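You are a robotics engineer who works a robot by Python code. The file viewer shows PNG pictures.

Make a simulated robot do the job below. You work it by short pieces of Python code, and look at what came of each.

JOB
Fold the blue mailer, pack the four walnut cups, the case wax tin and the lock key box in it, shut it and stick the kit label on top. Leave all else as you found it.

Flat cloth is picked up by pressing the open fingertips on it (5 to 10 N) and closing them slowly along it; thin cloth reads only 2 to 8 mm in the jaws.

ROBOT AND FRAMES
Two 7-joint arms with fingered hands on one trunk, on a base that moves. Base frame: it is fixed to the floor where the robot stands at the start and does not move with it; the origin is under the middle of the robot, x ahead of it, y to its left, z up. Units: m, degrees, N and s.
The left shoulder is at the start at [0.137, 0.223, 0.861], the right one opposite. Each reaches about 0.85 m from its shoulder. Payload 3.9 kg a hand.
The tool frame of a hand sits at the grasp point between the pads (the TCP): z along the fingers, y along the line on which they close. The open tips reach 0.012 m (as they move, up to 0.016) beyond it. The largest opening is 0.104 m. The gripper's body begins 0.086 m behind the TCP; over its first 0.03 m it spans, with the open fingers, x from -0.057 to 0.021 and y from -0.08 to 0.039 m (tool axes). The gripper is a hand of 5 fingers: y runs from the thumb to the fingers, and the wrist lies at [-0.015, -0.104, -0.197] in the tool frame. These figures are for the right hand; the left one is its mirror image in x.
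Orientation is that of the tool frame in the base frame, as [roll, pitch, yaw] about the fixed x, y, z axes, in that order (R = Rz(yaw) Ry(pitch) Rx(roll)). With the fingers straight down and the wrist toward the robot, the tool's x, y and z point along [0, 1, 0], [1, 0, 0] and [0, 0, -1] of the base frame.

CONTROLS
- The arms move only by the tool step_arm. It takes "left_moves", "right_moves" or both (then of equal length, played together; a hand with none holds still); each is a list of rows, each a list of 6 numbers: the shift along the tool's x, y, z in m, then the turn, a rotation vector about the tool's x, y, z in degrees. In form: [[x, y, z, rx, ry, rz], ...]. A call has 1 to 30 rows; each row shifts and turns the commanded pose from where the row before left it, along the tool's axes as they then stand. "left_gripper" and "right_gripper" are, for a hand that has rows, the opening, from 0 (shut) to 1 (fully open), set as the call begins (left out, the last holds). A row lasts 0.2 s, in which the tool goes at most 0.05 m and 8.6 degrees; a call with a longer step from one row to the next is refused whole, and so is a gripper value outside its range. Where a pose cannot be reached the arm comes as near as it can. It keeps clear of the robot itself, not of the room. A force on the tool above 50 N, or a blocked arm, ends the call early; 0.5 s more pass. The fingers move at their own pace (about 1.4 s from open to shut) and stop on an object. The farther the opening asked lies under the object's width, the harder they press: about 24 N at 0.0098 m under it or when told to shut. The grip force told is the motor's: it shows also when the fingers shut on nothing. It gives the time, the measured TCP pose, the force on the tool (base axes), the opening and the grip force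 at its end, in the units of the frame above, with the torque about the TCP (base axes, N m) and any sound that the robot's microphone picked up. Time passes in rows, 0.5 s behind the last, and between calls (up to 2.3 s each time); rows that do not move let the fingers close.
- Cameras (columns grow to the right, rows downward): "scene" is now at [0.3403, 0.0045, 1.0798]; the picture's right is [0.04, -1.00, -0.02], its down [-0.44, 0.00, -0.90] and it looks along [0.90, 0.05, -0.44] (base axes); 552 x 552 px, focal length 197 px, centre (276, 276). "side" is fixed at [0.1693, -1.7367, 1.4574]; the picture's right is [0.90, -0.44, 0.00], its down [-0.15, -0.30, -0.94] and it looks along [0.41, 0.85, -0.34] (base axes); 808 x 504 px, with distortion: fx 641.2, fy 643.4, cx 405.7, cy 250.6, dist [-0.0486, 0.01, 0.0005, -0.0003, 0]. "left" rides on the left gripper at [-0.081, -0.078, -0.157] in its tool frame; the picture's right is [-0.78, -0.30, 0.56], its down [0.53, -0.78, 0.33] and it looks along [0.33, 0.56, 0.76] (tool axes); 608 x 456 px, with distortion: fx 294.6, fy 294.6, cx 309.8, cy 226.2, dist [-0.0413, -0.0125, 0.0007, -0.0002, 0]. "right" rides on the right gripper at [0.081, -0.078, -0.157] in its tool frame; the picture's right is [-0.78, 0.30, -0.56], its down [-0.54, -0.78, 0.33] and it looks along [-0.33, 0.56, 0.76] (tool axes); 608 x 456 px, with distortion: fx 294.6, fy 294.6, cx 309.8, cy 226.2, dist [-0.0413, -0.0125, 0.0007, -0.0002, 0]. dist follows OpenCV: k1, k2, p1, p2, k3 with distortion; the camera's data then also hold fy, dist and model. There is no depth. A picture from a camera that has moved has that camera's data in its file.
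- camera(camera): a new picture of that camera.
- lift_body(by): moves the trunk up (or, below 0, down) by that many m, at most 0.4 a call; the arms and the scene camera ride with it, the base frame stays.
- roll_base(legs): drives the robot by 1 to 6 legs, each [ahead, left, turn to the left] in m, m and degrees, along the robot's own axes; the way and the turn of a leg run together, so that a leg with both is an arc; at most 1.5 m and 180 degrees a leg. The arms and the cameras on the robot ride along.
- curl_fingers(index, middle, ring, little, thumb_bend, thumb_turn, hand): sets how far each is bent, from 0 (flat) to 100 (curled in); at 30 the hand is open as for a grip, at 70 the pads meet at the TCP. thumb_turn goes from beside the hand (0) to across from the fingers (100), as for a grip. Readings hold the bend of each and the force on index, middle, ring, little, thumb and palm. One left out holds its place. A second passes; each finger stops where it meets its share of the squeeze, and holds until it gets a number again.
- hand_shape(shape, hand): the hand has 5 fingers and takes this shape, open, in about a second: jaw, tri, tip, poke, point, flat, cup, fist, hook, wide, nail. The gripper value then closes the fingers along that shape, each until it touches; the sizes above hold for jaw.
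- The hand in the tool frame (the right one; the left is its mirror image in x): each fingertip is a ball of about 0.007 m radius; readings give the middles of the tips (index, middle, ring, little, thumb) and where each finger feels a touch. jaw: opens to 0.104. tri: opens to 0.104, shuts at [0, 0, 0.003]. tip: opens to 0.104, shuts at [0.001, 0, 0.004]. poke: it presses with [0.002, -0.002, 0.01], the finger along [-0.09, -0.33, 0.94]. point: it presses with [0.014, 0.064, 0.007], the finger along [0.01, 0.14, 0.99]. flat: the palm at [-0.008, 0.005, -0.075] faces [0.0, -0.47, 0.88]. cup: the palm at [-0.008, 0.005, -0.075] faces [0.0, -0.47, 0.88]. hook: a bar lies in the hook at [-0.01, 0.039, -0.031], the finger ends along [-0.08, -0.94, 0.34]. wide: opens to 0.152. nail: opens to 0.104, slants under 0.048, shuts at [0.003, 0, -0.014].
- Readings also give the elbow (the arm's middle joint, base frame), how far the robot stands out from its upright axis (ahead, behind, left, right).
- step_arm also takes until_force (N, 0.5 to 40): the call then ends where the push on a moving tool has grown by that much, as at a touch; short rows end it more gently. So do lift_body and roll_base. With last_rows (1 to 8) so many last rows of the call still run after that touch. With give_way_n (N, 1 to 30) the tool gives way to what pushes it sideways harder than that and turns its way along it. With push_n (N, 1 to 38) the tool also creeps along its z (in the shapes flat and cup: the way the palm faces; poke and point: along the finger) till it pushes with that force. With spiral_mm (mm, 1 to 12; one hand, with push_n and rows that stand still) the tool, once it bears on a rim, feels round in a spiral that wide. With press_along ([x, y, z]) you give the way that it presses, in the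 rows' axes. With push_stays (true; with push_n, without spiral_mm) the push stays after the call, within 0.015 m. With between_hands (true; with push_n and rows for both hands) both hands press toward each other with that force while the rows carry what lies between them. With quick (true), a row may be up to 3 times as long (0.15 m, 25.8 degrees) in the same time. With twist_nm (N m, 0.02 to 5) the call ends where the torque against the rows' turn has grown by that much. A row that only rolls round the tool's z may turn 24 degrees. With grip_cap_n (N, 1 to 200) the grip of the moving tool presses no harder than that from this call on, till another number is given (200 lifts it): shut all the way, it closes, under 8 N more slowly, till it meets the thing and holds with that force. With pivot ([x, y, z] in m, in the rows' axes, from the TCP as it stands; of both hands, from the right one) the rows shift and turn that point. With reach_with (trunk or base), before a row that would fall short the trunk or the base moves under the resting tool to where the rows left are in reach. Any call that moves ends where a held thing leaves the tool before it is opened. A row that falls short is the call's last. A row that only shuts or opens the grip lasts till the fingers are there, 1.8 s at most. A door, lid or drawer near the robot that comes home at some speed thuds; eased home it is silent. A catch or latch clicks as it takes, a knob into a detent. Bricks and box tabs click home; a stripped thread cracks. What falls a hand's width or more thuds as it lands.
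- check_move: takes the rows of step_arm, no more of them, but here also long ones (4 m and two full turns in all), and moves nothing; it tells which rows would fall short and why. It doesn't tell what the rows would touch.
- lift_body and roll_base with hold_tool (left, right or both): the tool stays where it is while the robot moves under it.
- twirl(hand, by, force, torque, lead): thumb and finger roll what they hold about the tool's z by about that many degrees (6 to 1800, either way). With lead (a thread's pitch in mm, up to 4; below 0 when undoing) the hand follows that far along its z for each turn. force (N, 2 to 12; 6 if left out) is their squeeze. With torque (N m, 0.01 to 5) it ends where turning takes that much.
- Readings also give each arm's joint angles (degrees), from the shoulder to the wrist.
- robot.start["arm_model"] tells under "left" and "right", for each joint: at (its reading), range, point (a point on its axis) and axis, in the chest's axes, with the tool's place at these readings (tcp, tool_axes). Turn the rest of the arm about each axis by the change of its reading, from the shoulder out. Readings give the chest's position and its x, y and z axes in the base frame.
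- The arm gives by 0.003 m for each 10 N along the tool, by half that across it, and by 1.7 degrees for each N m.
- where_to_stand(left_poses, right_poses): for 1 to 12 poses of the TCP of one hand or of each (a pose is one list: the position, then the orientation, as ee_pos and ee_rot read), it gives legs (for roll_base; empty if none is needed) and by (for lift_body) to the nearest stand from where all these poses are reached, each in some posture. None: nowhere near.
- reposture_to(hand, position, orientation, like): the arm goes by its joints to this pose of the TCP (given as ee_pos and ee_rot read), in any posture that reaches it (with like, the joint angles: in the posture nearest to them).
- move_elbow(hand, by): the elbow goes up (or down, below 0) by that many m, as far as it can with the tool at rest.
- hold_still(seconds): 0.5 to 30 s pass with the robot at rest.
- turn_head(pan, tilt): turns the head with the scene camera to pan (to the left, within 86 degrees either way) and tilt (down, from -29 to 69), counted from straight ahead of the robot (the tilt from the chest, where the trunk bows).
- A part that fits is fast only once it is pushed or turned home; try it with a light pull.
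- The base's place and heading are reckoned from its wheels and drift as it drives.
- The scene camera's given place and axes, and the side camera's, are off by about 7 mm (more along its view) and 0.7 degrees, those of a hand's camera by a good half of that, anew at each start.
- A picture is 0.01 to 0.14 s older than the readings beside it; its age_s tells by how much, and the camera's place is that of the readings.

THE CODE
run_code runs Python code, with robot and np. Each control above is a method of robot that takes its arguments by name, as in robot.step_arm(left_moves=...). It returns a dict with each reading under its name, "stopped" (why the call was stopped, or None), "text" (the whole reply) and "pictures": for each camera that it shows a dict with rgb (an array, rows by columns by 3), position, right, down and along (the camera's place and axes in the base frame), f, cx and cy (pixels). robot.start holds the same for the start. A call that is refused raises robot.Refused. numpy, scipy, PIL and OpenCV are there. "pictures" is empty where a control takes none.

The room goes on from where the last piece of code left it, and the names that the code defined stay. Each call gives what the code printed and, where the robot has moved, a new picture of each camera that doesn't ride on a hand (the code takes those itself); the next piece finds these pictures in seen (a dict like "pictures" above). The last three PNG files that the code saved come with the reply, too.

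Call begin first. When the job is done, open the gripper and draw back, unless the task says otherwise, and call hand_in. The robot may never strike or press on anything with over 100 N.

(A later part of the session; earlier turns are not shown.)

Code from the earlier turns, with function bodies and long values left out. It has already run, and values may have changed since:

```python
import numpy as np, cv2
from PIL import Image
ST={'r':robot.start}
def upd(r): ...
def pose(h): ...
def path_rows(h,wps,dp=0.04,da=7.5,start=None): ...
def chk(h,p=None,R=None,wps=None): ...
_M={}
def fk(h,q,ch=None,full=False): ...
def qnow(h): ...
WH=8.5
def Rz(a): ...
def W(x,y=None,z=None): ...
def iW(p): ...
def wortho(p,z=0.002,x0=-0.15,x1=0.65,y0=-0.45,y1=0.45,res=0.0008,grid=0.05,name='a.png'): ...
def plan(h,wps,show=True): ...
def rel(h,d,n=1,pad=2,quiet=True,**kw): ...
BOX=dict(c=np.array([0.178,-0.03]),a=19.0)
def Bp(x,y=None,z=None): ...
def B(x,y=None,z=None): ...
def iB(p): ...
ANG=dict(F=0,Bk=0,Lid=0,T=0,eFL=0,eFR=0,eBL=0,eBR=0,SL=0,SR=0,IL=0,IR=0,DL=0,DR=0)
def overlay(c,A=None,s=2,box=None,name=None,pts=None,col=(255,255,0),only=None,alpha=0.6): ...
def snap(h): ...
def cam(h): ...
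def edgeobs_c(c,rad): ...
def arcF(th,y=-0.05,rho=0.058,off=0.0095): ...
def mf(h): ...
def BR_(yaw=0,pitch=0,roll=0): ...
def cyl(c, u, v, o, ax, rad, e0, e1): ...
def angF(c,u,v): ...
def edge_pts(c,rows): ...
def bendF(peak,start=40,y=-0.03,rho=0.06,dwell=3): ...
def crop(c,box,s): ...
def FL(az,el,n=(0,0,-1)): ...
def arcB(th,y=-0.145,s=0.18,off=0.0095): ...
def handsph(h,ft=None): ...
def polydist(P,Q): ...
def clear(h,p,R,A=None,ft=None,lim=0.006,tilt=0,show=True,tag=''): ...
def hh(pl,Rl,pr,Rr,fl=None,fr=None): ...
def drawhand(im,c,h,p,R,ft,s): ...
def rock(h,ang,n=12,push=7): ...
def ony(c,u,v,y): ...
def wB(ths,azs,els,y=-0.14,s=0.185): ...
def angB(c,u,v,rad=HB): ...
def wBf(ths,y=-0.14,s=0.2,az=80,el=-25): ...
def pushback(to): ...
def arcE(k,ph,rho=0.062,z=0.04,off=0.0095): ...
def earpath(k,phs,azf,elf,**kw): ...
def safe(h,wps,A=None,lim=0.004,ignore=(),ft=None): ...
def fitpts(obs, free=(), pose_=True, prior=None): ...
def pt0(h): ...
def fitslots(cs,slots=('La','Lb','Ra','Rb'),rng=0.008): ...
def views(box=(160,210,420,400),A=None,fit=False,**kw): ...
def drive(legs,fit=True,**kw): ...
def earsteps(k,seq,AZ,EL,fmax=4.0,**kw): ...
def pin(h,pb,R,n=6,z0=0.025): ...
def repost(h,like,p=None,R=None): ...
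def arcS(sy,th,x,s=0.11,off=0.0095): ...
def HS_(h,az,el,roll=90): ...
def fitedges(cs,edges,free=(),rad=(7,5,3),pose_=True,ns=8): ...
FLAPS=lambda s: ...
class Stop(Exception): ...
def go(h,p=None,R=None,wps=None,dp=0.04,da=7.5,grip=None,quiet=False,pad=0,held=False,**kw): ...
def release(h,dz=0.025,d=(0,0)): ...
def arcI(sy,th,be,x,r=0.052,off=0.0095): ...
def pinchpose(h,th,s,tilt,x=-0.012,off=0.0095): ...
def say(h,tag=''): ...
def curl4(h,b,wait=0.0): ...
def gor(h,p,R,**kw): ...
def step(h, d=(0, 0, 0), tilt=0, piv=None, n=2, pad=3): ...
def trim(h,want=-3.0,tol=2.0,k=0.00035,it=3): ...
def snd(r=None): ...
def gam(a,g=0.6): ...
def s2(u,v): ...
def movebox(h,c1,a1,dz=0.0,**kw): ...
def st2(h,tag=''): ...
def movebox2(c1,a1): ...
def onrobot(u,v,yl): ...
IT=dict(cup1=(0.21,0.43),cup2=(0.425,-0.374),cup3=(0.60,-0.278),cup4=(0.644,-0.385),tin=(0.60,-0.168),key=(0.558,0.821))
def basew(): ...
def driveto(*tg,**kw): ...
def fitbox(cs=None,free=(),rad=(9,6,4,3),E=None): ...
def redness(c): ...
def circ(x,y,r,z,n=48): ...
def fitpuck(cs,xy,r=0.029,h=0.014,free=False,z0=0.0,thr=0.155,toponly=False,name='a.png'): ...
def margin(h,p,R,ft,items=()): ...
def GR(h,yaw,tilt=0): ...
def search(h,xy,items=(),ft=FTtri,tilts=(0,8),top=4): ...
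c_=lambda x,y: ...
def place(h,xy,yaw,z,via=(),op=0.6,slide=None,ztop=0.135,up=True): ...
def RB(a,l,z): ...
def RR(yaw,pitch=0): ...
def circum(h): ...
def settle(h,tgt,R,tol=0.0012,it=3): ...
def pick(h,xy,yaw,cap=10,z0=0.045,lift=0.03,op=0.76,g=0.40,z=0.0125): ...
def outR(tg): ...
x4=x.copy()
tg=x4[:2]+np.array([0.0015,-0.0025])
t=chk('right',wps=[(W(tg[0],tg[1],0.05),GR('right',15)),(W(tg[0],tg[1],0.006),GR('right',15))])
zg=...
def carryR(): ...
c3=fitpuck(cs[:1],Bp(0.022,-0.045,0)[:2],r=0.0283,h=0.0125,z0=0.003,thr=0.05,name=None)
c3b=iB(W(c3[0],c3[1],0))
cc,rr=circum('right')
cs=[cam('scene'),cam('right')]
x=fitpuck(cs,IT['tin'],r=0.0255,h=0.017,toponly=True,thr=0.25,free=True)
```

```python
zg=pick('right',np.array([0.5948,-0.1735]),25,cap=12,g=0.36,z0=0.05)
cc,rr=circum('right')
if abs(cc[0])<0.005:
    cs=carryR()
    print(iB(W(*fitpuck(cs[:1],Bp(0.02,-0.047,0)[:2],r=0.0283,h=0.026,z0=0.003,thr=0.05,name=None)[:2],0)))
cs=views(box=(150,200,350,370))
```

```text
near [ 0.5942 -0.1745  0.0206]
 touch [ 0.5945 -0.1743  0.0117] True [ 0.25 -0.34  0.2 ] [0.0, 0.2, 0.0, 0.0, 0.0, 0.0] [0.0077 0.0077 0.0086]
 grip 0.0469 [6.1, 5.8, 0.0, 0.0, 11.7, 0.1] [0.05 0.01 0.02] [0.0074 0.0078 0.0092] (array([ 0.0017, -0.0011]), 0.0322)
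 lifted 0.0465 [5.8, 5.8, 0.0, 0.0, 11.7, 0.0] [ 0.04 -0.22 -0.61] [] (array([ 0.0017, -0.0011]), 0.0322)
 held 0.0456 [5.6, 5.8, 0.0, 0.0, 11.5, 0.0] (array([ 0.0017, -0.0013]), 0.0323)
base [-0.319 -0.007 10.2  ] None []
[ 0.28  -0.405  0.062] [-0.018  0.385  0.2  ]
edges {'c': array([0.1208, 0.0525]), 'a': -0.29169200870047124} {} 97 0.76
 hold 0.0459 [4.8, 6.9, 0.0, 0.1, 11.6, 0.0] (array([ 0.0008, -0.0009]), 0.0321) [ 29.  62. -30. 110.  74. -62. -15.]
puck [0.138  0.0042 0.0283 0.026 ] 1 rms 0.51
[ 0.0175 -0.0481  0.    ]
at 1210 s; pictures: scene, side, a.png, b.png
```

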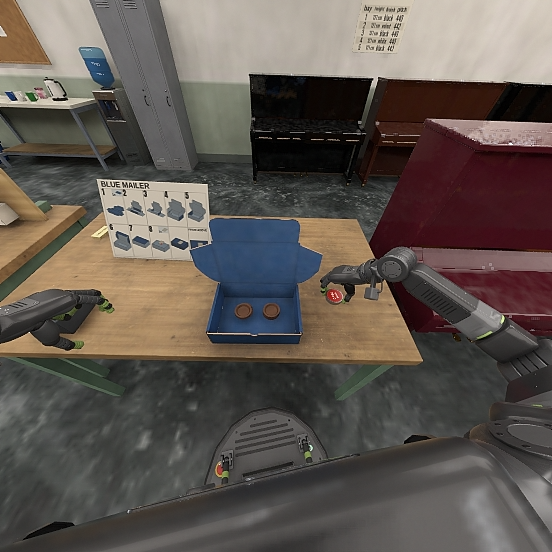

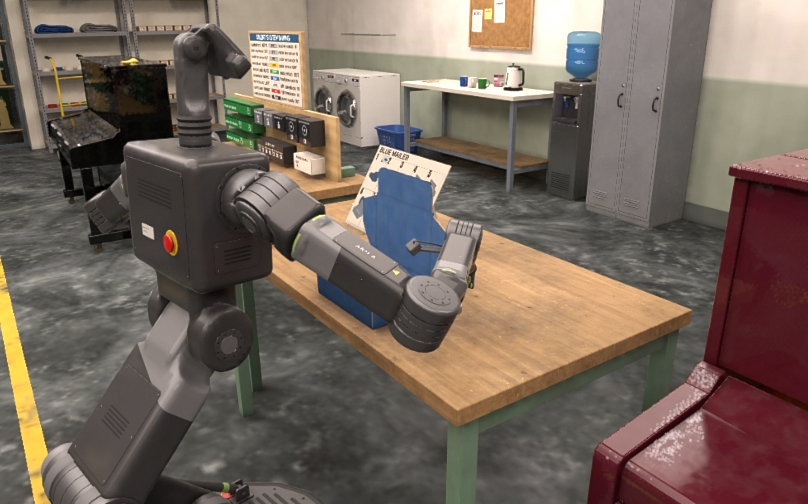

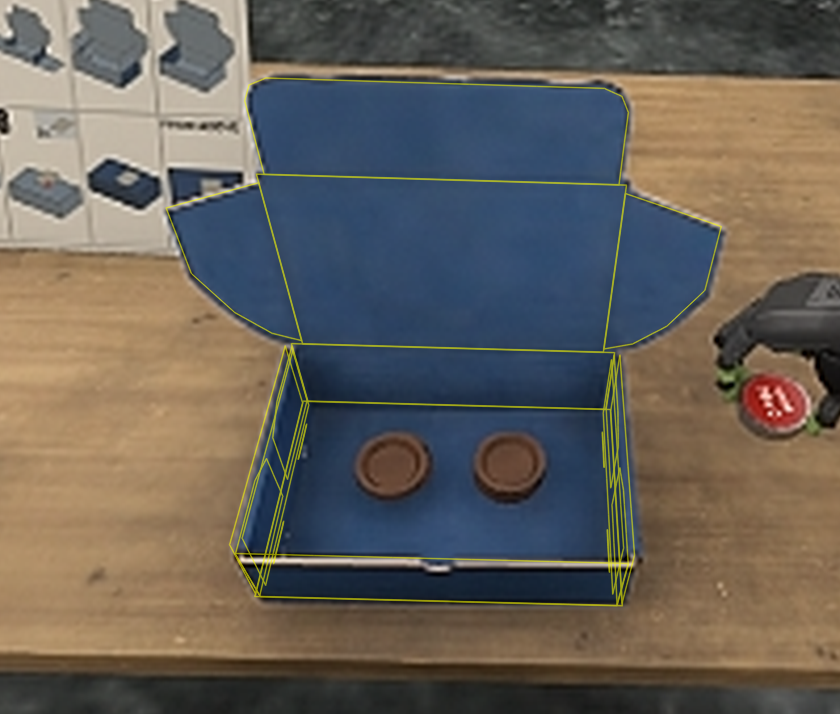

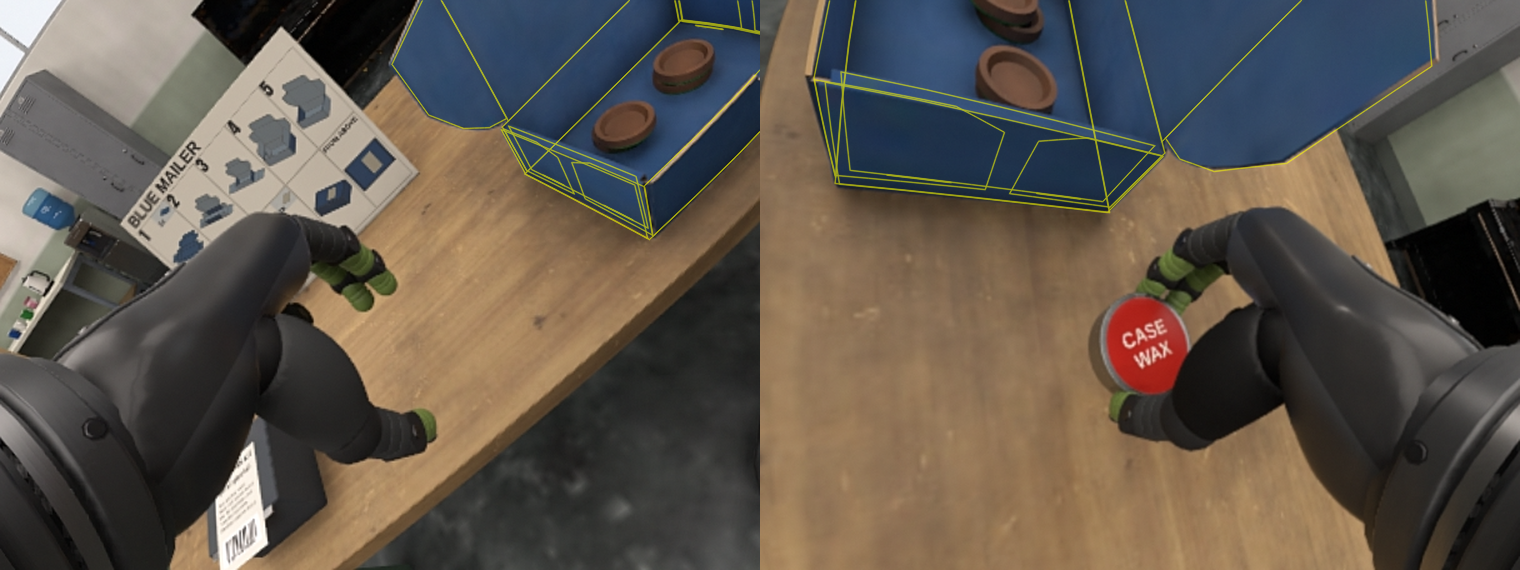

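```python
def place2(h,xy,x1,yaw,z,via=(),op=0.68,ztop=0.11):
    R=GR(h,yaw+BOX['a']); w=list(via)+[(B(xy[0],xy[1],ztop),R),(B(xy[0],xy[1],z+0.02),R)]
    if not safe(h,w+[(B(xy[0],xy[1],z+0.003),R)],ignore=('base','table')): raise Stop('close')
    t=robot.check_move(**{h+'_moves':path_rows(h,w,0.15,25)})['text'].split('\n')[0]
    if 'every' not in t: raise Stop(t)
    go(h,wps=w,dp=0.018,quiet=True,pad=2); print(' above',iB(pose(h)[0]).round(4),ST['r'][h+'_grip_width'],mf(h))
    r=gor(h,B(xy[0],xy[1],z+0.002),R,dp=0.003,until_force=2,quiet=True); print(' low',iB(pose(h)[0]).round(4),r['stopped'],mf(h))
    r=gor(h,B(x1,xy[1],z+0.002),R,dp=0.004,until_force=2.5,quiet=True); print(' slid',iB(pose(h)[0]).round(4),r['stopped'],mf(h))
    r=rel(h,(0,0,-0.008),n=4,pad=0,until_force=1.2); print(' touch',iB(pose(h)[0]).round(4),r['stopped'] is not None,mf(h))
    r=upd(robot.step_arm(**{h+'_moves':[[0.0]*6]*4,h+'_gripper':op})); print(' open',r[h+'_grip_width'],r[h+'_finger forces'],snd())
    p,R=pose(h); gor(h,p+[0,0,0.03],R,dp=0.01,quiet=True); gor(h,B(x1-0.015,xy[1],ztop+0.015),R,dp=0.025,quiet=True); print(snd())
place2('right',(-0.044,-0.048),-0.012,85,zg+0.003,via=[(W(0.11,-0.17,0.11),GR('right',75))])
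go('right',wps=[(W(0.08,-0.17,0.14),GR('right',65)),(RB(0.40,-0.30,0.2),RR(20,10))],quiet=True); print(qnow('right'))
cs=views(box=(150,200,350,370))
```

```text
above [-0.0439 -0.0479  0.036 ] 0.0458 [ 0.19 -0.13 -0.44]
 low [-0.0434 -0.049   0.017 ] None [ 0.19 -0.74  0.4 ]
 slid [-0.0117 -0.0479  0.0165] None [ 0.04 -0.41 -1.  ]
 touch [-0.0123 -0.0461  0.0149] True [ 0.78 -0.22 -1.1 ]
 open 0.073 [0.0, 0.0, 0.0, 0.1, 0.0, 0.0] []
[]
[ 17.1  96.4 -18.2 133.6  67.4 -40.7  34.5]
at 1227 s; pictures: scene, side, a.png, b.png
```

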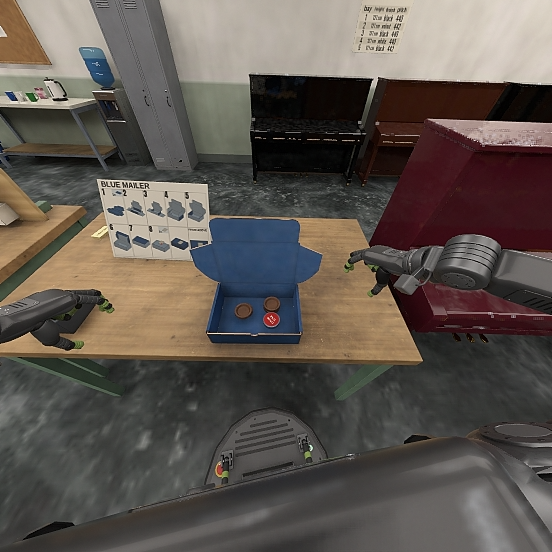

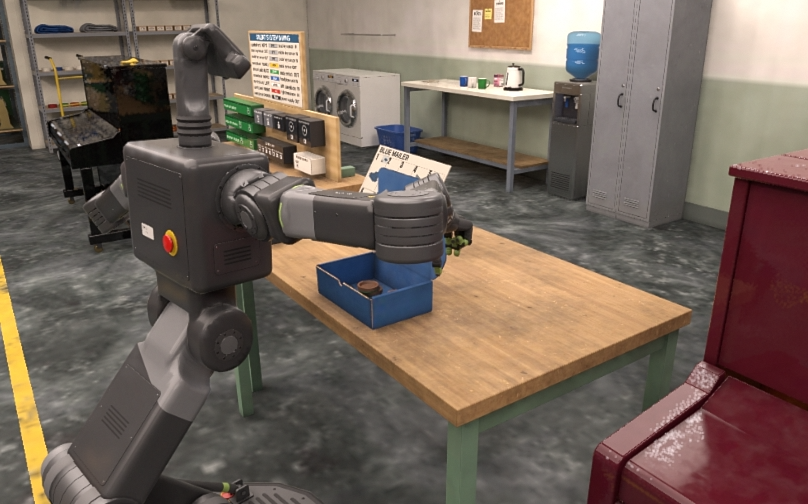

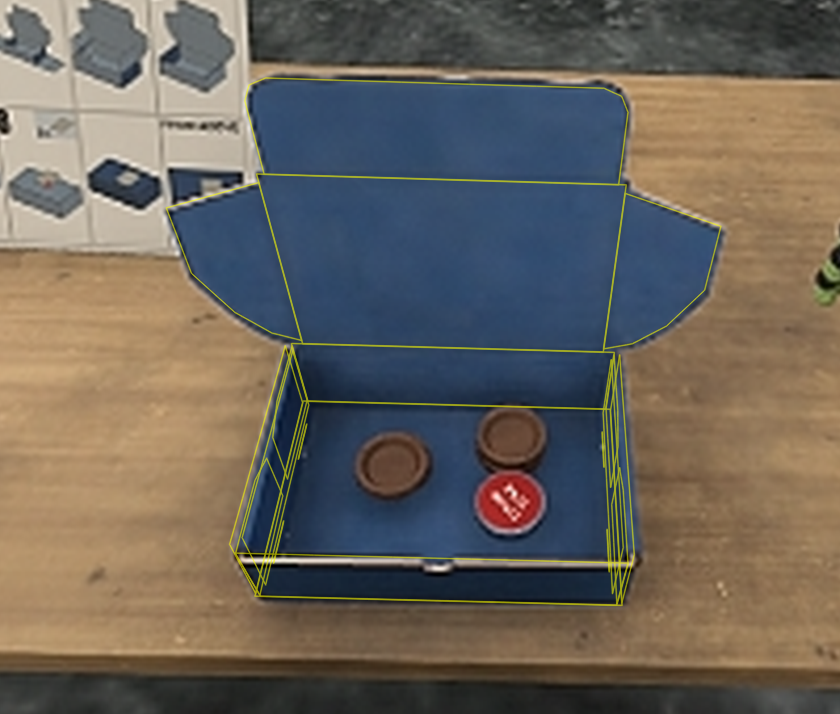

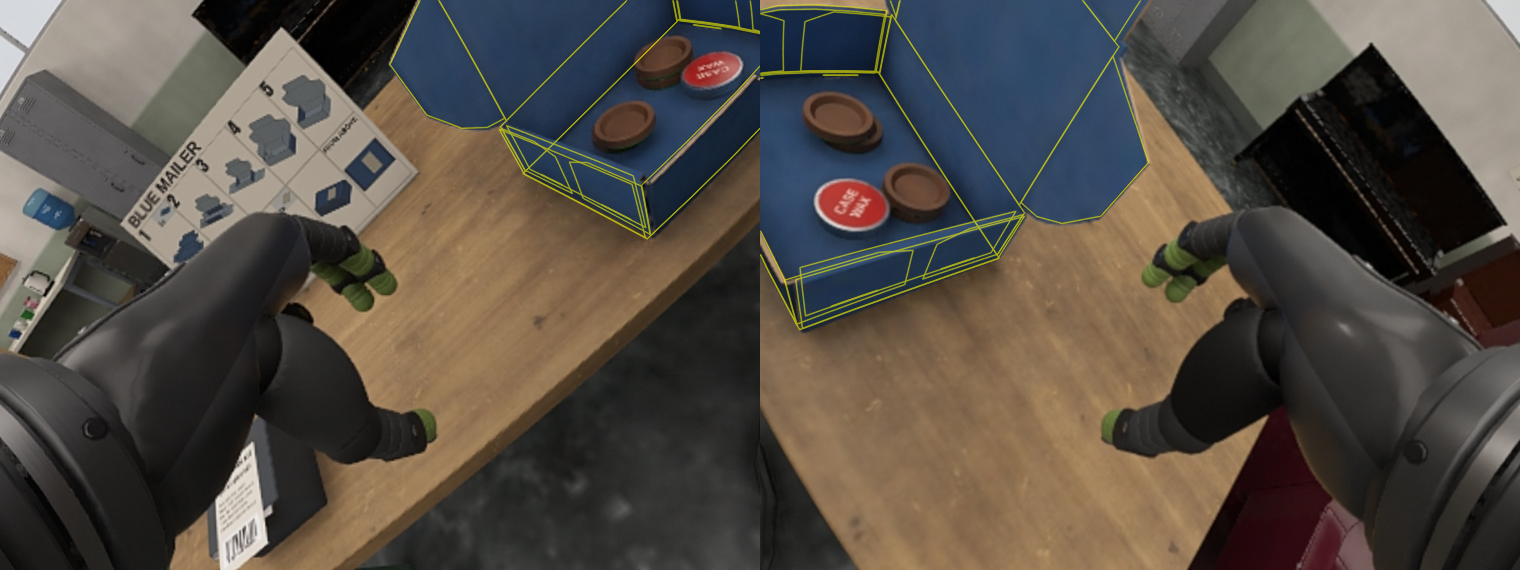

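```python
w=[(RB(0.42,-0.27,0.30),RR(15,35)),(RB(0.42,-0.25,0.41),RR(10,60))]
plan('right',w); t=chk('right',wps=w)
go('right',wps=w,quiet=True); print(qnow('right'),iW(ST['r']['right_elbow']))
go('left',RB(0.40,0.34,0.17),RR(0,0),quiet=True); print(qnow('left'))
driveto((-0.37,0.0,0),(-0.37,0.56,0)); upd(robot.turn_head(pan=10,tilt=40))
cs=[cam('scene'),cam('left'),cam('right')]
Image.fromarray(crop(cs[0],(100,150,400,380),4)).save('a.png')
```

```text
q [ 34. 100. -29. 140.  37. -32.  67.] err 0.015 elbow [-0.206 -0.541  0.425] wrist [-0.019 -0.303  0.405]
 q [ 59.  95. -43. 140.  13. -32.  86.] err 0.059 elbow [-0.199 -0.543  0.396] wrist [-0.022 -0.299  0.434]
right hand would fall short: row 3, 4 (row 3: joint 4 at its end (1 is at the shoulder); short by 0.052 m and 12.0 degrees; the last pose is in reach with the trunk moved by -0.15 m; with reach_with the robot looks for a place from which the rows are in reach)
right fingertips at the last pose, as now bent (base frame): [[0.814, -0.542, 1.226], [0.822, -0.558, 1.226], [0.763, -0.609, 1.214], [0.763, -0.622, 1.215], [0.78, -0.571, 1.153]]
t=1228.3 stopped=None
 R p=[0.8042, -0.5806, 1.0847] rot=[144.4, 0.2, 123.3] F=[-0.2, -0.8, -1.0] w=0.0729 gf=0.0 ff=[0.1, 0.0, 0.1, 0.0, 0.1, 0.0]
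  right hand out of reach, approached as far as the arm can: row 5 (row 5: joint 4 at its end (1 is at the shoulder); short by 0.025 m and 6.0 degrees) | right joints allow a turn about the tool's z of: [0.0, -280.0]
Traceback (most recent call last):
  File "code160", line 3, in <module>
    go('right',wps=w,quiet=True); print(qnow('right'),iW(ST['r']['right_elbow']))
    ~~^^^^^^^^^^^^^^^^^^^^^^^^^^
  File "code84", line 15, in go
    if bad: raise Stop(r['stopped'] or 'out of reach')
            ^^^^^^^^^^^^^^^^^^^^^^^^^^^^^^^^^^^^^^^^^^
Stop: out of reach
at 1228 s; pictures: scene, side
```

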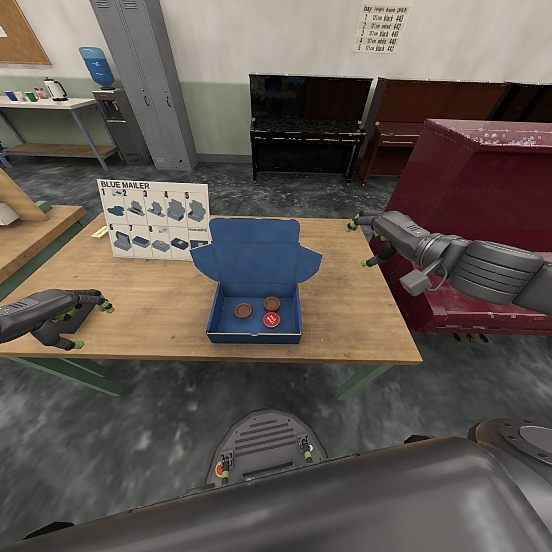

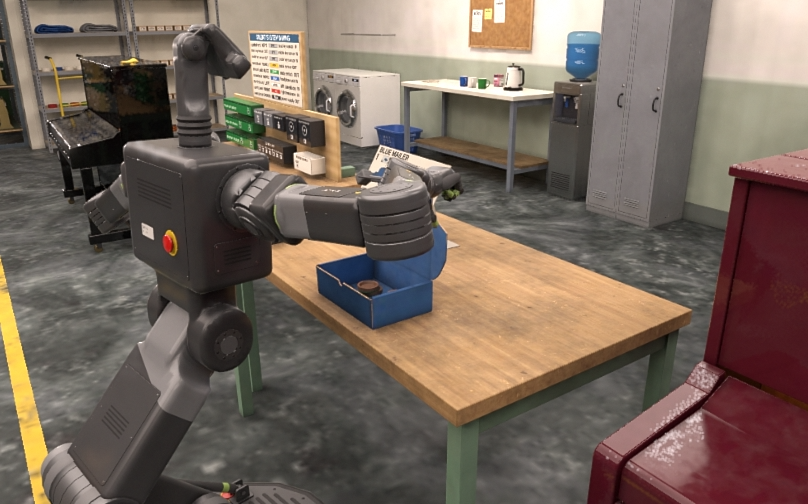

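```python
print(basew(), BOX, ANG)
say('left'); say('right')
print(ST['r']['text'])
```

```text
[-0.3189 -0.0066 10.2   ] {'c': array([0.1208, 0.0525]), 'a': -0.29169200870047124} {'F': 88, 'Bk': 89.0, 'Lid': 0.3, 'T': 0, 'eFL': 90, 'eFR': 90, 'eBL': 90, 'eBR': 90, 'SL': 90, 'SR': 90, 'IL': 180, 'IR': 180, 'DL': 0, 'DR': 2}
 [-0.03 -0.9  -0.8 ] [0.1, 0.0, 0.1, 0.0, 0.0, 0.0] thumb [-0.1785  0.3401  0.1905] mid [-0.1011  0.3307  0.2033] [45.0, 45.0, 95.0, 96.0] other [-0.32 -0.76 -1.  ] []
 [-0.32 -0.76 -1.  ] [0.1, 0.0, 0.1, 0.0, 0.1, 0.0] thumb [-0.0056 -0.2626  0.277 ] mid [ 0.0611 -0.2412  0.325 ] [43.0, 43.0, 95.0, 96.0] other [-0.03 -0.9  -0.8 ] []
t: 1228.3
left_ee_pos: [0.5578, -0.0301, 0.9812]
left_ee_rot: [170.1, -0.2, 84.0]
left_wrist_force: [0.1, -0.9, -0.8]
left_torque: [-0.01, 0.01, 0.0]
left_grip_width: 0.0639
left_finger_force: 0.0
left_shape: tri
left_bend: [45.0, 45.0, 95.0, 96.0, 46.0, 99.0]
left_finger forces: [0.1, 0.0, 0.1, 0.0, 0.0, 0.0]
left_fingertips: [[-0.0083, 0.0386, 0.0032], [0.0093, 0.0385, 0.0041], [0.0248, -0.007, -0.0558], [0.037, -0.0076, -0.0617], [-0.0006, -0.0399, 0.0034]]
left_joint angles: [-10.4, 60.7, 31.5, 134.5, 74.9, -73.9, 4.4]
left_elbow: [0.1628, 0.032, 1.0037]
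right_ee_pos: [0.8042, -0.5806, 1.0847]
right_ee_rot: [144.4, 0.2, 123.3]
right_wrist_force: [-0.2, -0.8, -1.0]
right_torque: [0.01, -0.02, -0.02]
right_grip_width: 0.0729
right_finger_force: 0.0
right_shape: tri
right_bend: [43.0, 43.0, 95.0, 96.0, 42.0, 99.0]
right_finger forces: [0.1, 0.0, 0.1, 0.0, 0.1, 0.0]
right_fingertips: [[0.0089, 0.0417, 0.0036], [-0.0087, 0.0417, 0.0043], [-0.0245, -0.0081, -0.0561], [-0.0373, -0.0092, -0.0617], [0.0004, -0.0427, 0.0029]]
right_joint angles: [38.0, 99.9, -31.6, 143.8, 32.5, -35.2, 71.8]
right_elbow: [0.5087, -0.9705, 1.2064]
right hand out of reach, approached as far as the arm can: row 5 (row 5: joint 4 at its end (1 is at the shoulder); short by 0.025 m and 6.0 degrees)
right joints allow a turn about the tool's z of: [0.0, -280.0]
trunk travel left (down, up): [-0.274, 0.117]
robot x, y, heading: [0.3184, -0.4612, 18.7]
stands out: [0.469, 0.383, 0.591, 0.621]
chest position: [0.3064, -0.4637, 1.1596]
chest axes: [[0.9453, 0.3222, -0.0502], [-0.3226, 0.9465, 0.0], [0.0475, 0.0162, 0.9987]]
head pan, tilt: [-10.1, 45.1]
at 1228 s; pictures: none, as the robot has not moved
```

```python
c=snap('side'); Image.fromarray(c['rgb']).resize((1616,1008),Image.LANCZOS).save('a.png')
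c=cam('scene'); overlay(c,s=2,name='b.png')
print(iW(pose('left')[0]),iW(pose('right')[0]),qnow('left'),qnow('right'))
print(iW(ST['r']['right_elbow']),iW(ST['r']['left_elbow']))
```

```text
[-0.0184  0.3843  0.2007] [ 0.1439 -0.1965  0.3042] [-10.4  60.7  31.5 134.5  74.9 -73.9   4.4] [ 38.   99.9 -31.6 143.8  32.5 -35.2  71.8]
[-0.2059 -0.5385  0.4259] [-0.3999  0.5041  0.2232]
at 1228 s; pictures: a.png, b.png
```

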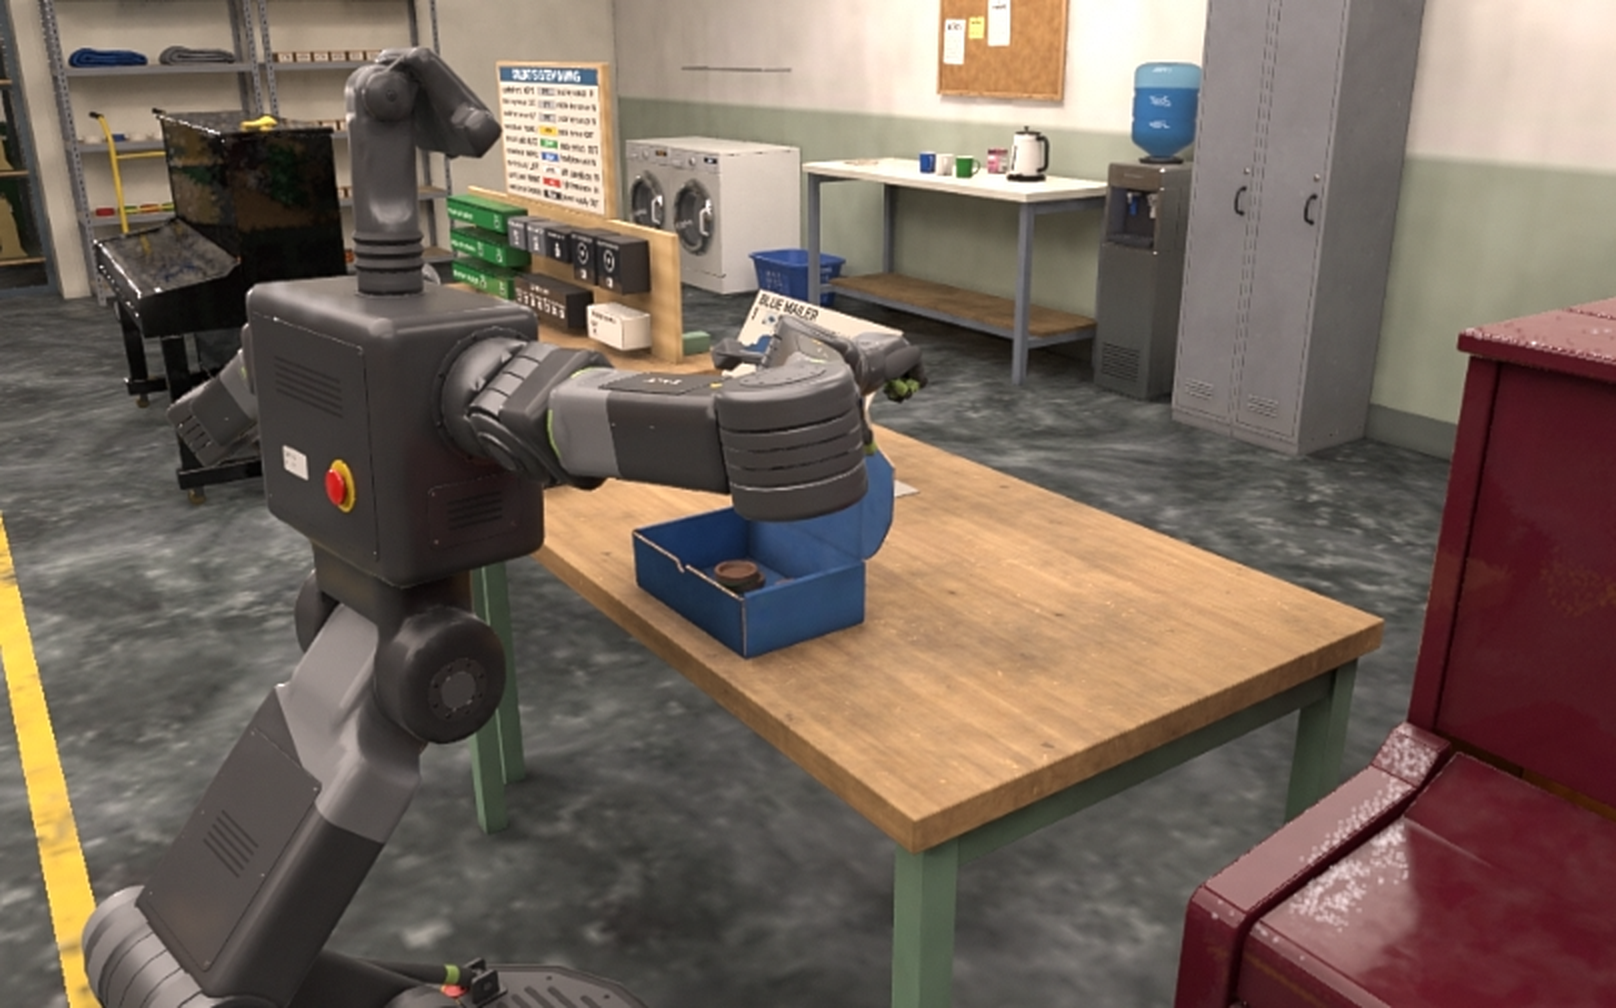

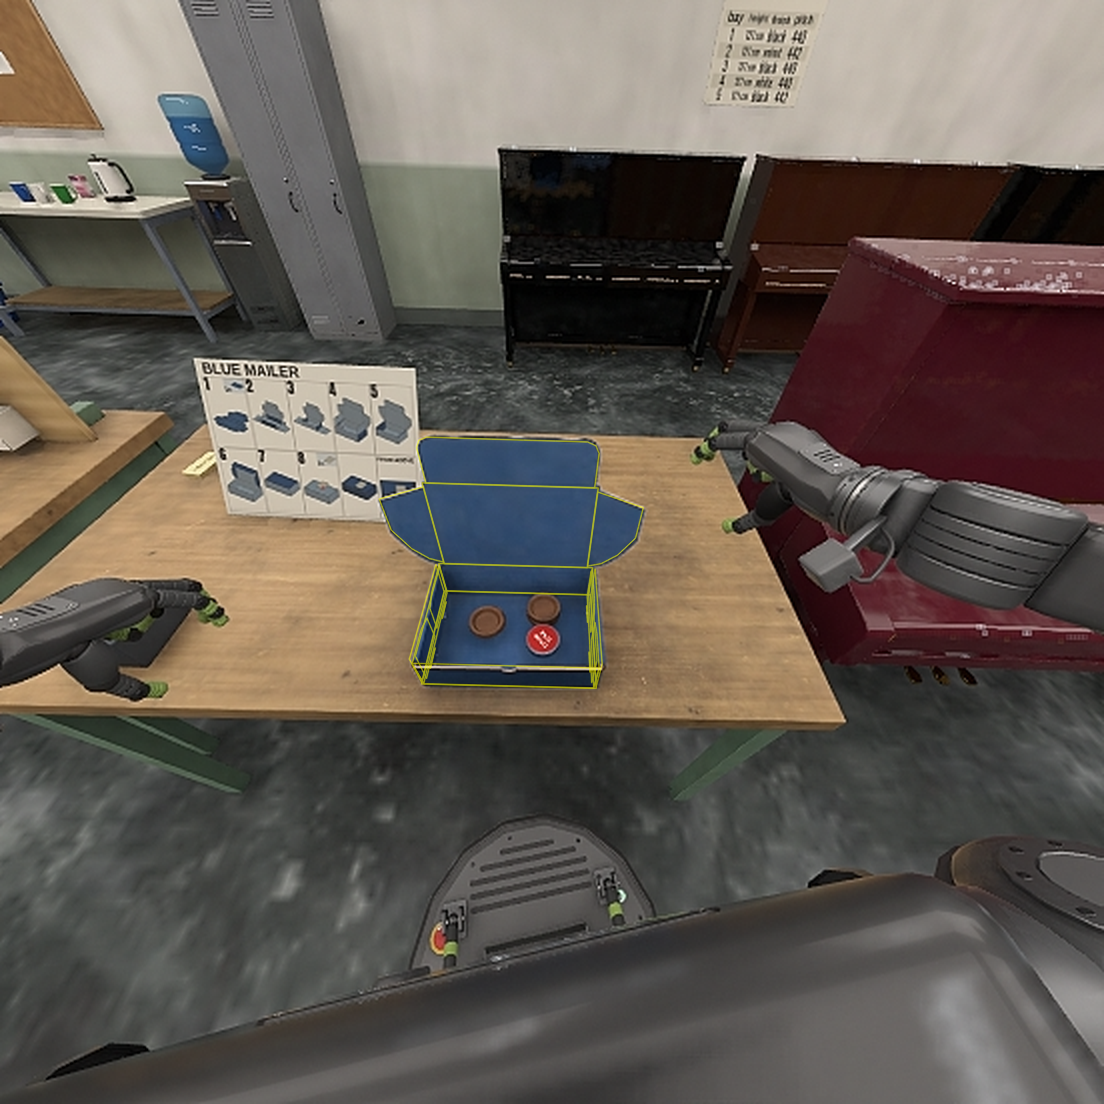

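```python
driveto((-0.45,-0.01,10.2))
driveto((-0.45,0.36,0))
upd(robot.turn_head(pan=30,tilt=35))
c=cam('scene'); overlay(c,s=2,name='b.png')
wortho(c,z=0.002,x0=-0.2,x1=0.85,y0=0.2,y1=1.4,res=0.0011,grid=0.1,name='a.png')
print(basew(),iW(pose('left')[0]),iW(pose('right')[0]))
```

```text
base [-0.445 -0.008 10.2  ] None []
base [-0.448  0.351 -0.1  ] None []
[-0.4477  0.3507 -0.1   ] [-0.0873  0.6835  0.2009] [-0.0301  0.082   0.3058]
at 1235 s; pictures: scene, side, b.png, a.png
```

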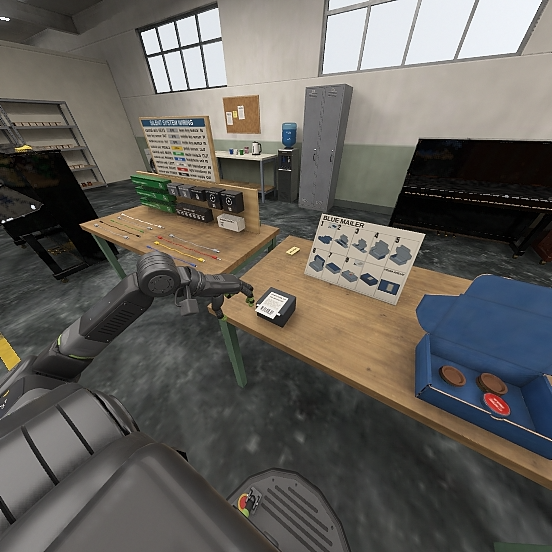

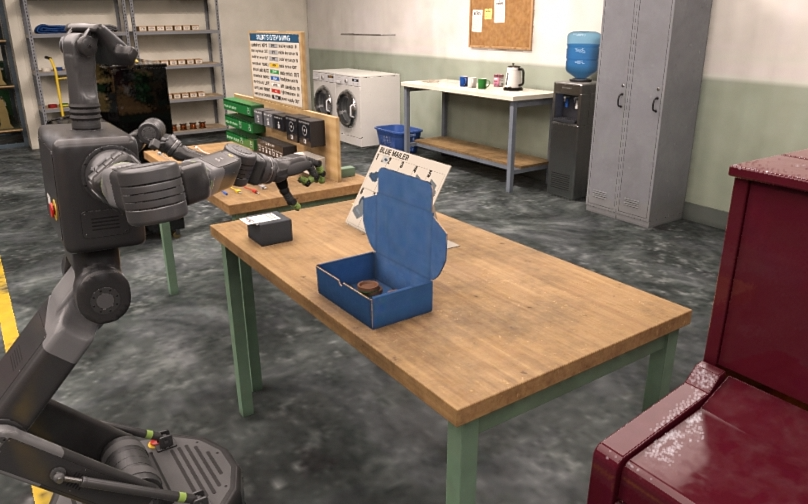

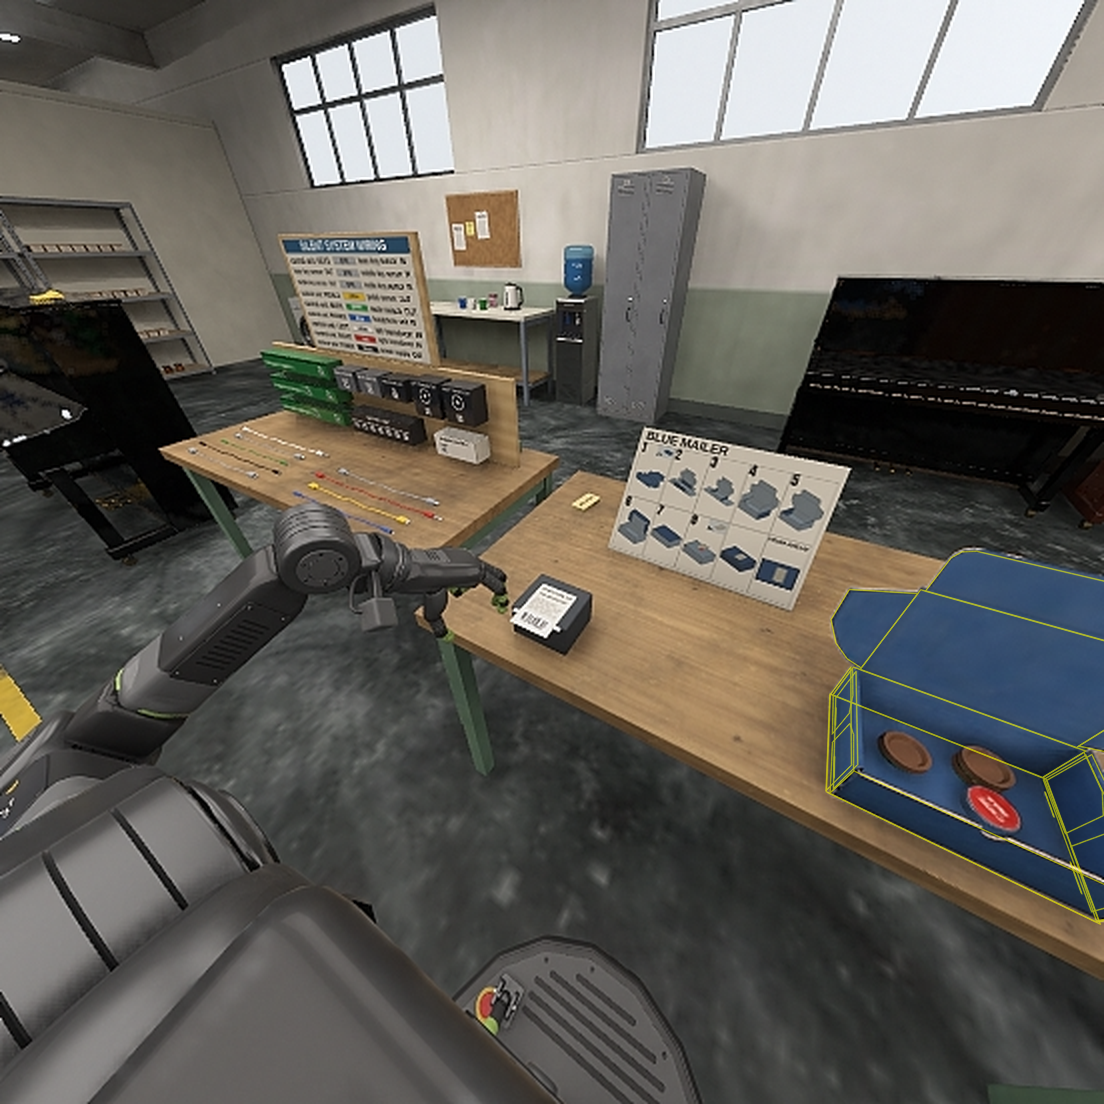

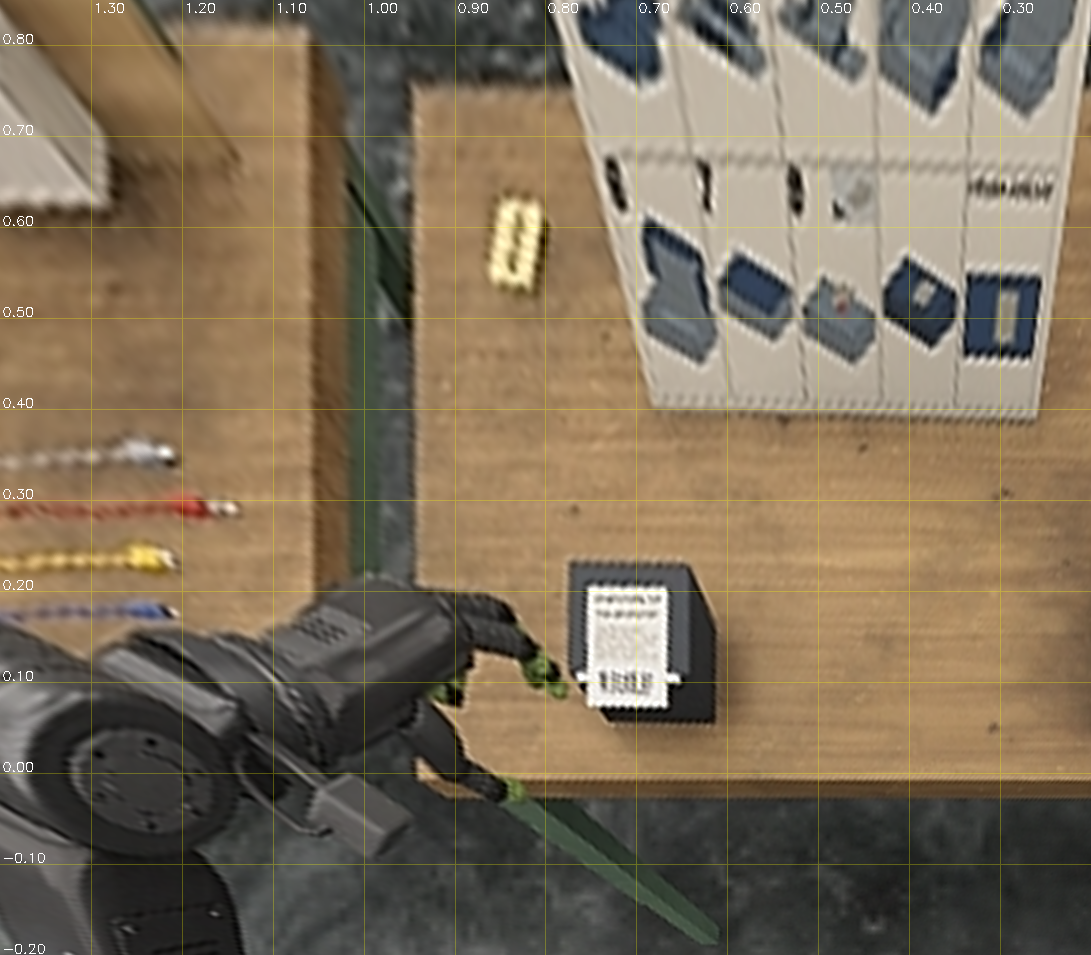

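```python
for p,yw in (((0.22,-0.62,0.18),-35),((0.15,-0.62,0.15),-45),((0.2,-0.55,0.08),-20)):
    print(p,yw); plan('right',[(RB(0.45,-0.4,0.22),RR(0,10)),(RB(*p),RR(yw))])
    chk('right',wps=[(RB(0.45,-0.4,0.22),RR(0,10)),(RB(*p),RR(yw))])
```

```text
(0.22, -0.62, 0.18) -35
 q [ 18.  91. -12. 120.  65. -53.  39.] err 0.000 elbow [-0.408 -0.197  0.383] wrist [-0.136 -0.065  0.396]
 q [ 27. 137. -72. 116.  91.  -9.  40.] err 0.000 elbow [-0.512 -0.108  0.585] wrist [-0.323 -0.222  0.377]
every row is in reach
right fingertips at the last pose, as now bent (base frame): [[0.488, -0.719, 0.955], [0.48, -0.735, 0.955], [0.429, -0.727, 1.015], [0.422, -0.737, 1.021], [0.408, -0.689, 0.956]]
(0.15, -0.62, 0.15) -45
 q [ 18.  91. -12. 120.  65. -53.  39.] err 0.000 elbow [-0.408 -0.197  0.383] wrist [-0.136 -0.065  0.396]
 q [ 40. 139. -87. 122.  55. -15.  72.] err 0.000 elbow [-0.569 -0.1    0.562] wrist [-0.383 -0.206  0.347]
every row is in reach
right fingertips at the last pose, as now bent (base frame): [[0.417, -0.736, 0.925], [0.406, -0.75, 0.925], [0.357, -0.734, 0.985], [0.348, -0.742, 0.991], [0.343, -0.692, 0.927]]
(0.2, -0.55, 0.08) -20
 q [ 18.  91. -12. 120.  65. -53.  39.] err 0.000 elbow [-0.408 -0.197  0.383] wrist [-0.136 -0.065  0.396]
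 q [ 48. 126. -93. 124.  32. -12.  71.] err 0.000 elbow [-0.553 -0.146  0.502] wrist [-0.352 -0.178  0.277]
every row is in reach
right fingertips at the last pose, as now bent (base frame): [[0.46, -0.641, 0.855], [0.456, -0.659, 0.855], [0.405, -0.664, 0.915], [0.4, -0.676, 0.921], [0.375, -0.633, 0.856]]
at 1235 s; pictures: scene, side
```

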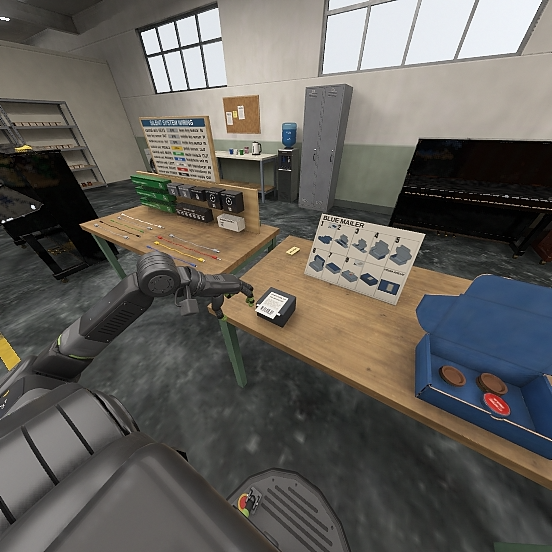

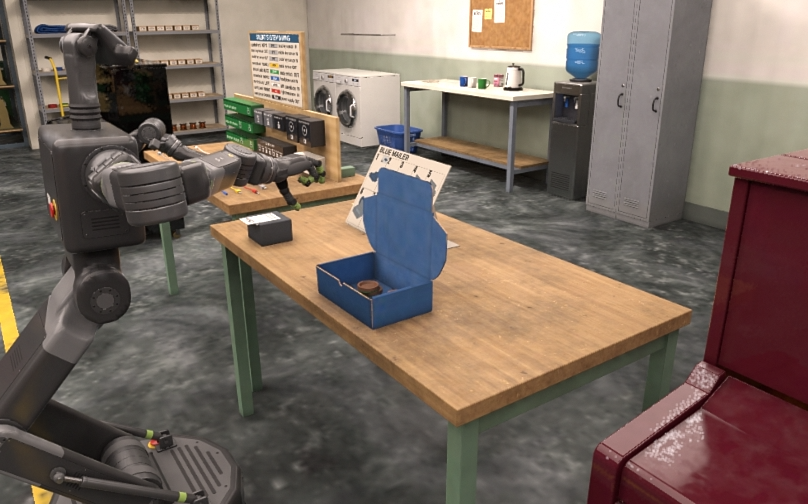

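```python
def iRB(p):
    b=basew(); return Rz(-b[2])@(iW(p)-np.r_[b[:2],0])
print(_M['right']['lo'],_M['right']['hi'])
for q in ([-30,40,0,110,70,-40,0],[-20,55,20,100,70,-50,0],[-10,55,35,100,70,-50,0],[-40,35,10,110,70,-50,0],[0,60,50,100,70,-50,0],[-30,45,30,100,70,-50,0]):
    p,R,pts,_=fk('right',q,full=True); print(q,'tcp',iRB(p).round(3),'elbow',iRB(pts[3]).round(3),'wrist',iRB(pts[5]).round(3),'z',(Rz(-WH)@R[:,2]).round(2),'y',(Rz(-WH)@R[:,1]).round(2))
```

```text
[ -66.  -23. -147.    2. -164. -115. -172.] [170. 147. 147. 144. 164. 115. 172.]
[-30, 40, 0, 110, 70, -40, 0] tcp [ 0.257 -0.244 -0.114] elbow [-0.097 -0.432  0.154] wrist [ 0.183 -0.376  0.051] z [-0.14  0.55 -0.82] y [ 0.99  0.1  -0.1 ]
[-20, 55, 20, 100, 70, -50, 0] tcp [ 0.386 -0.472  0.002] elbow [-0.031 -0.493  0.2  ] wrist [ 0.27  -0.524  0.187] z [ 0.05  0.22 -0.98] y [ 1.   -0.06  0.04]
[-10, 55, 35, 100, 70, -50, 0] tcp [ 0.458 -0.544  0.173] elbow [-0.001 -0.496  0.198] wrist [ 0.275 -0.566  0.3  ] z [ 0.45  0.14 -0.88] y [ 0.89 -0.19  0.42]
[-40, 35, 10, 110, 70, -50, 0] tcp [ 0.179 -0.277 -0.134] elbow [-0.144 -0.412  0.167] wrist [ 0.133 -0.403  0.045] z [-0.28  0.56 -0.78] y [ 0.95  0.04 -0.31]
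[0, 60, 50, 100, 70, -50, 0] tcp [ 0.45  -0.61   0.384] elbow [ 0.028 -0.512  0.225] wrist [ 0.232 -0.598  0.432] z [ 0.76 -0.02 -0.65] y [ 0.63 -0.22  0.74]
[-30, 45, 30, 100, 70, -50, 0] tcp [ 0.322 -0.492 -0.038] elbow [-0.085 -0.46   0.177] wrist [ 0.205 -0.542  0.146] z [ 0.06  0.3  -0.95] y [ 0.97 -0.24 -0.01]
at 1235 s; pictures: none, as the robot has not moved
```

```python
for q in ([-55,55,10,100,70,-50,0],[-55,60,15,105,70,-50,0],[-50,65,10,95,70,-50,0]):
    p,R,pts,_=fk('right',q,full=True); print(q,'tcp',iRB(p).round(3),'elbow',iRB(pts[3]).round(3),'wrist',iRB(pts[5]).round(3),'z',(Rz(-WH)@R[:,2]).round(2),'y',(Rz(-WH)@R[:,1]).round(2))
q1=[-20,55,20,100,70,-50,0]; p,R=fk('right',q1)
go('right',RB(0.38,-0.42,0.18),RR(0,10),quiet=True)
repost('right',q1,p,R)
q2=[-55,60,15,105,70,-50,0]; p,R=fk('right',q2)
repost('right',q2,p,R)
print(iRB(pose('right')[0]),snd())
```

```text
[-55, 55, 10, 100, 70, -50, 0] tcp [ 0.042 -0.427 -0.166] elbow [-0.124 -0.492  0.26 ] wrist [ 0.087 -0.494  0.043] z [-0.64  0.25 -0.73] y [ 0.76  0.03 -0.65]
[-55, 60, 15, 105, 70, -50, 0] tcp [ 0.106 -0.438 -0.132] elbow [-0.102 -0.507  0.274] wrist [ 0.133 -0.494  0.083] z [-0.57  0.16 -0.81] y [ 0.82  0.09 -0.56]
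[-50, 65, 10, 95, 70, -50, 0] tcp [ 0.108 -0.504 -0.146] elbow [-0.073 -0.519  0.278] wrist [ 0.148 -0.535  0.071] z [-0.62  0.08 -0.78] y [ 0.78  0.   -0.62]
target [-20.  55.  20. 100.  70. -50.   0.] 0.0
[-21.5  54.3  22.1 101.7  69.5 -49.2  -0.7] None
target [-55.  60.  15. 105.  70. -50.   0.] 0.0
[-29.3  53.5  25.5 104.7  68.8 -46.1  -2.1] stopped (right hand): the force on the tool passed its limit at 54 N (the readings are from after the stop); the commanded pose is now the measured one
[ 0.3623 -0.4755 -0.0036] ['heard: thud, thud', 'stops so far: 1, the hardest at 54 N', 'stopped (right hand): the force on the tool passed its limit at 54 N (the readings are from after the stop); the commanded pose is now the measured one']
at 1241 s; hardest force stop 54 N; pictures: scene, side
```

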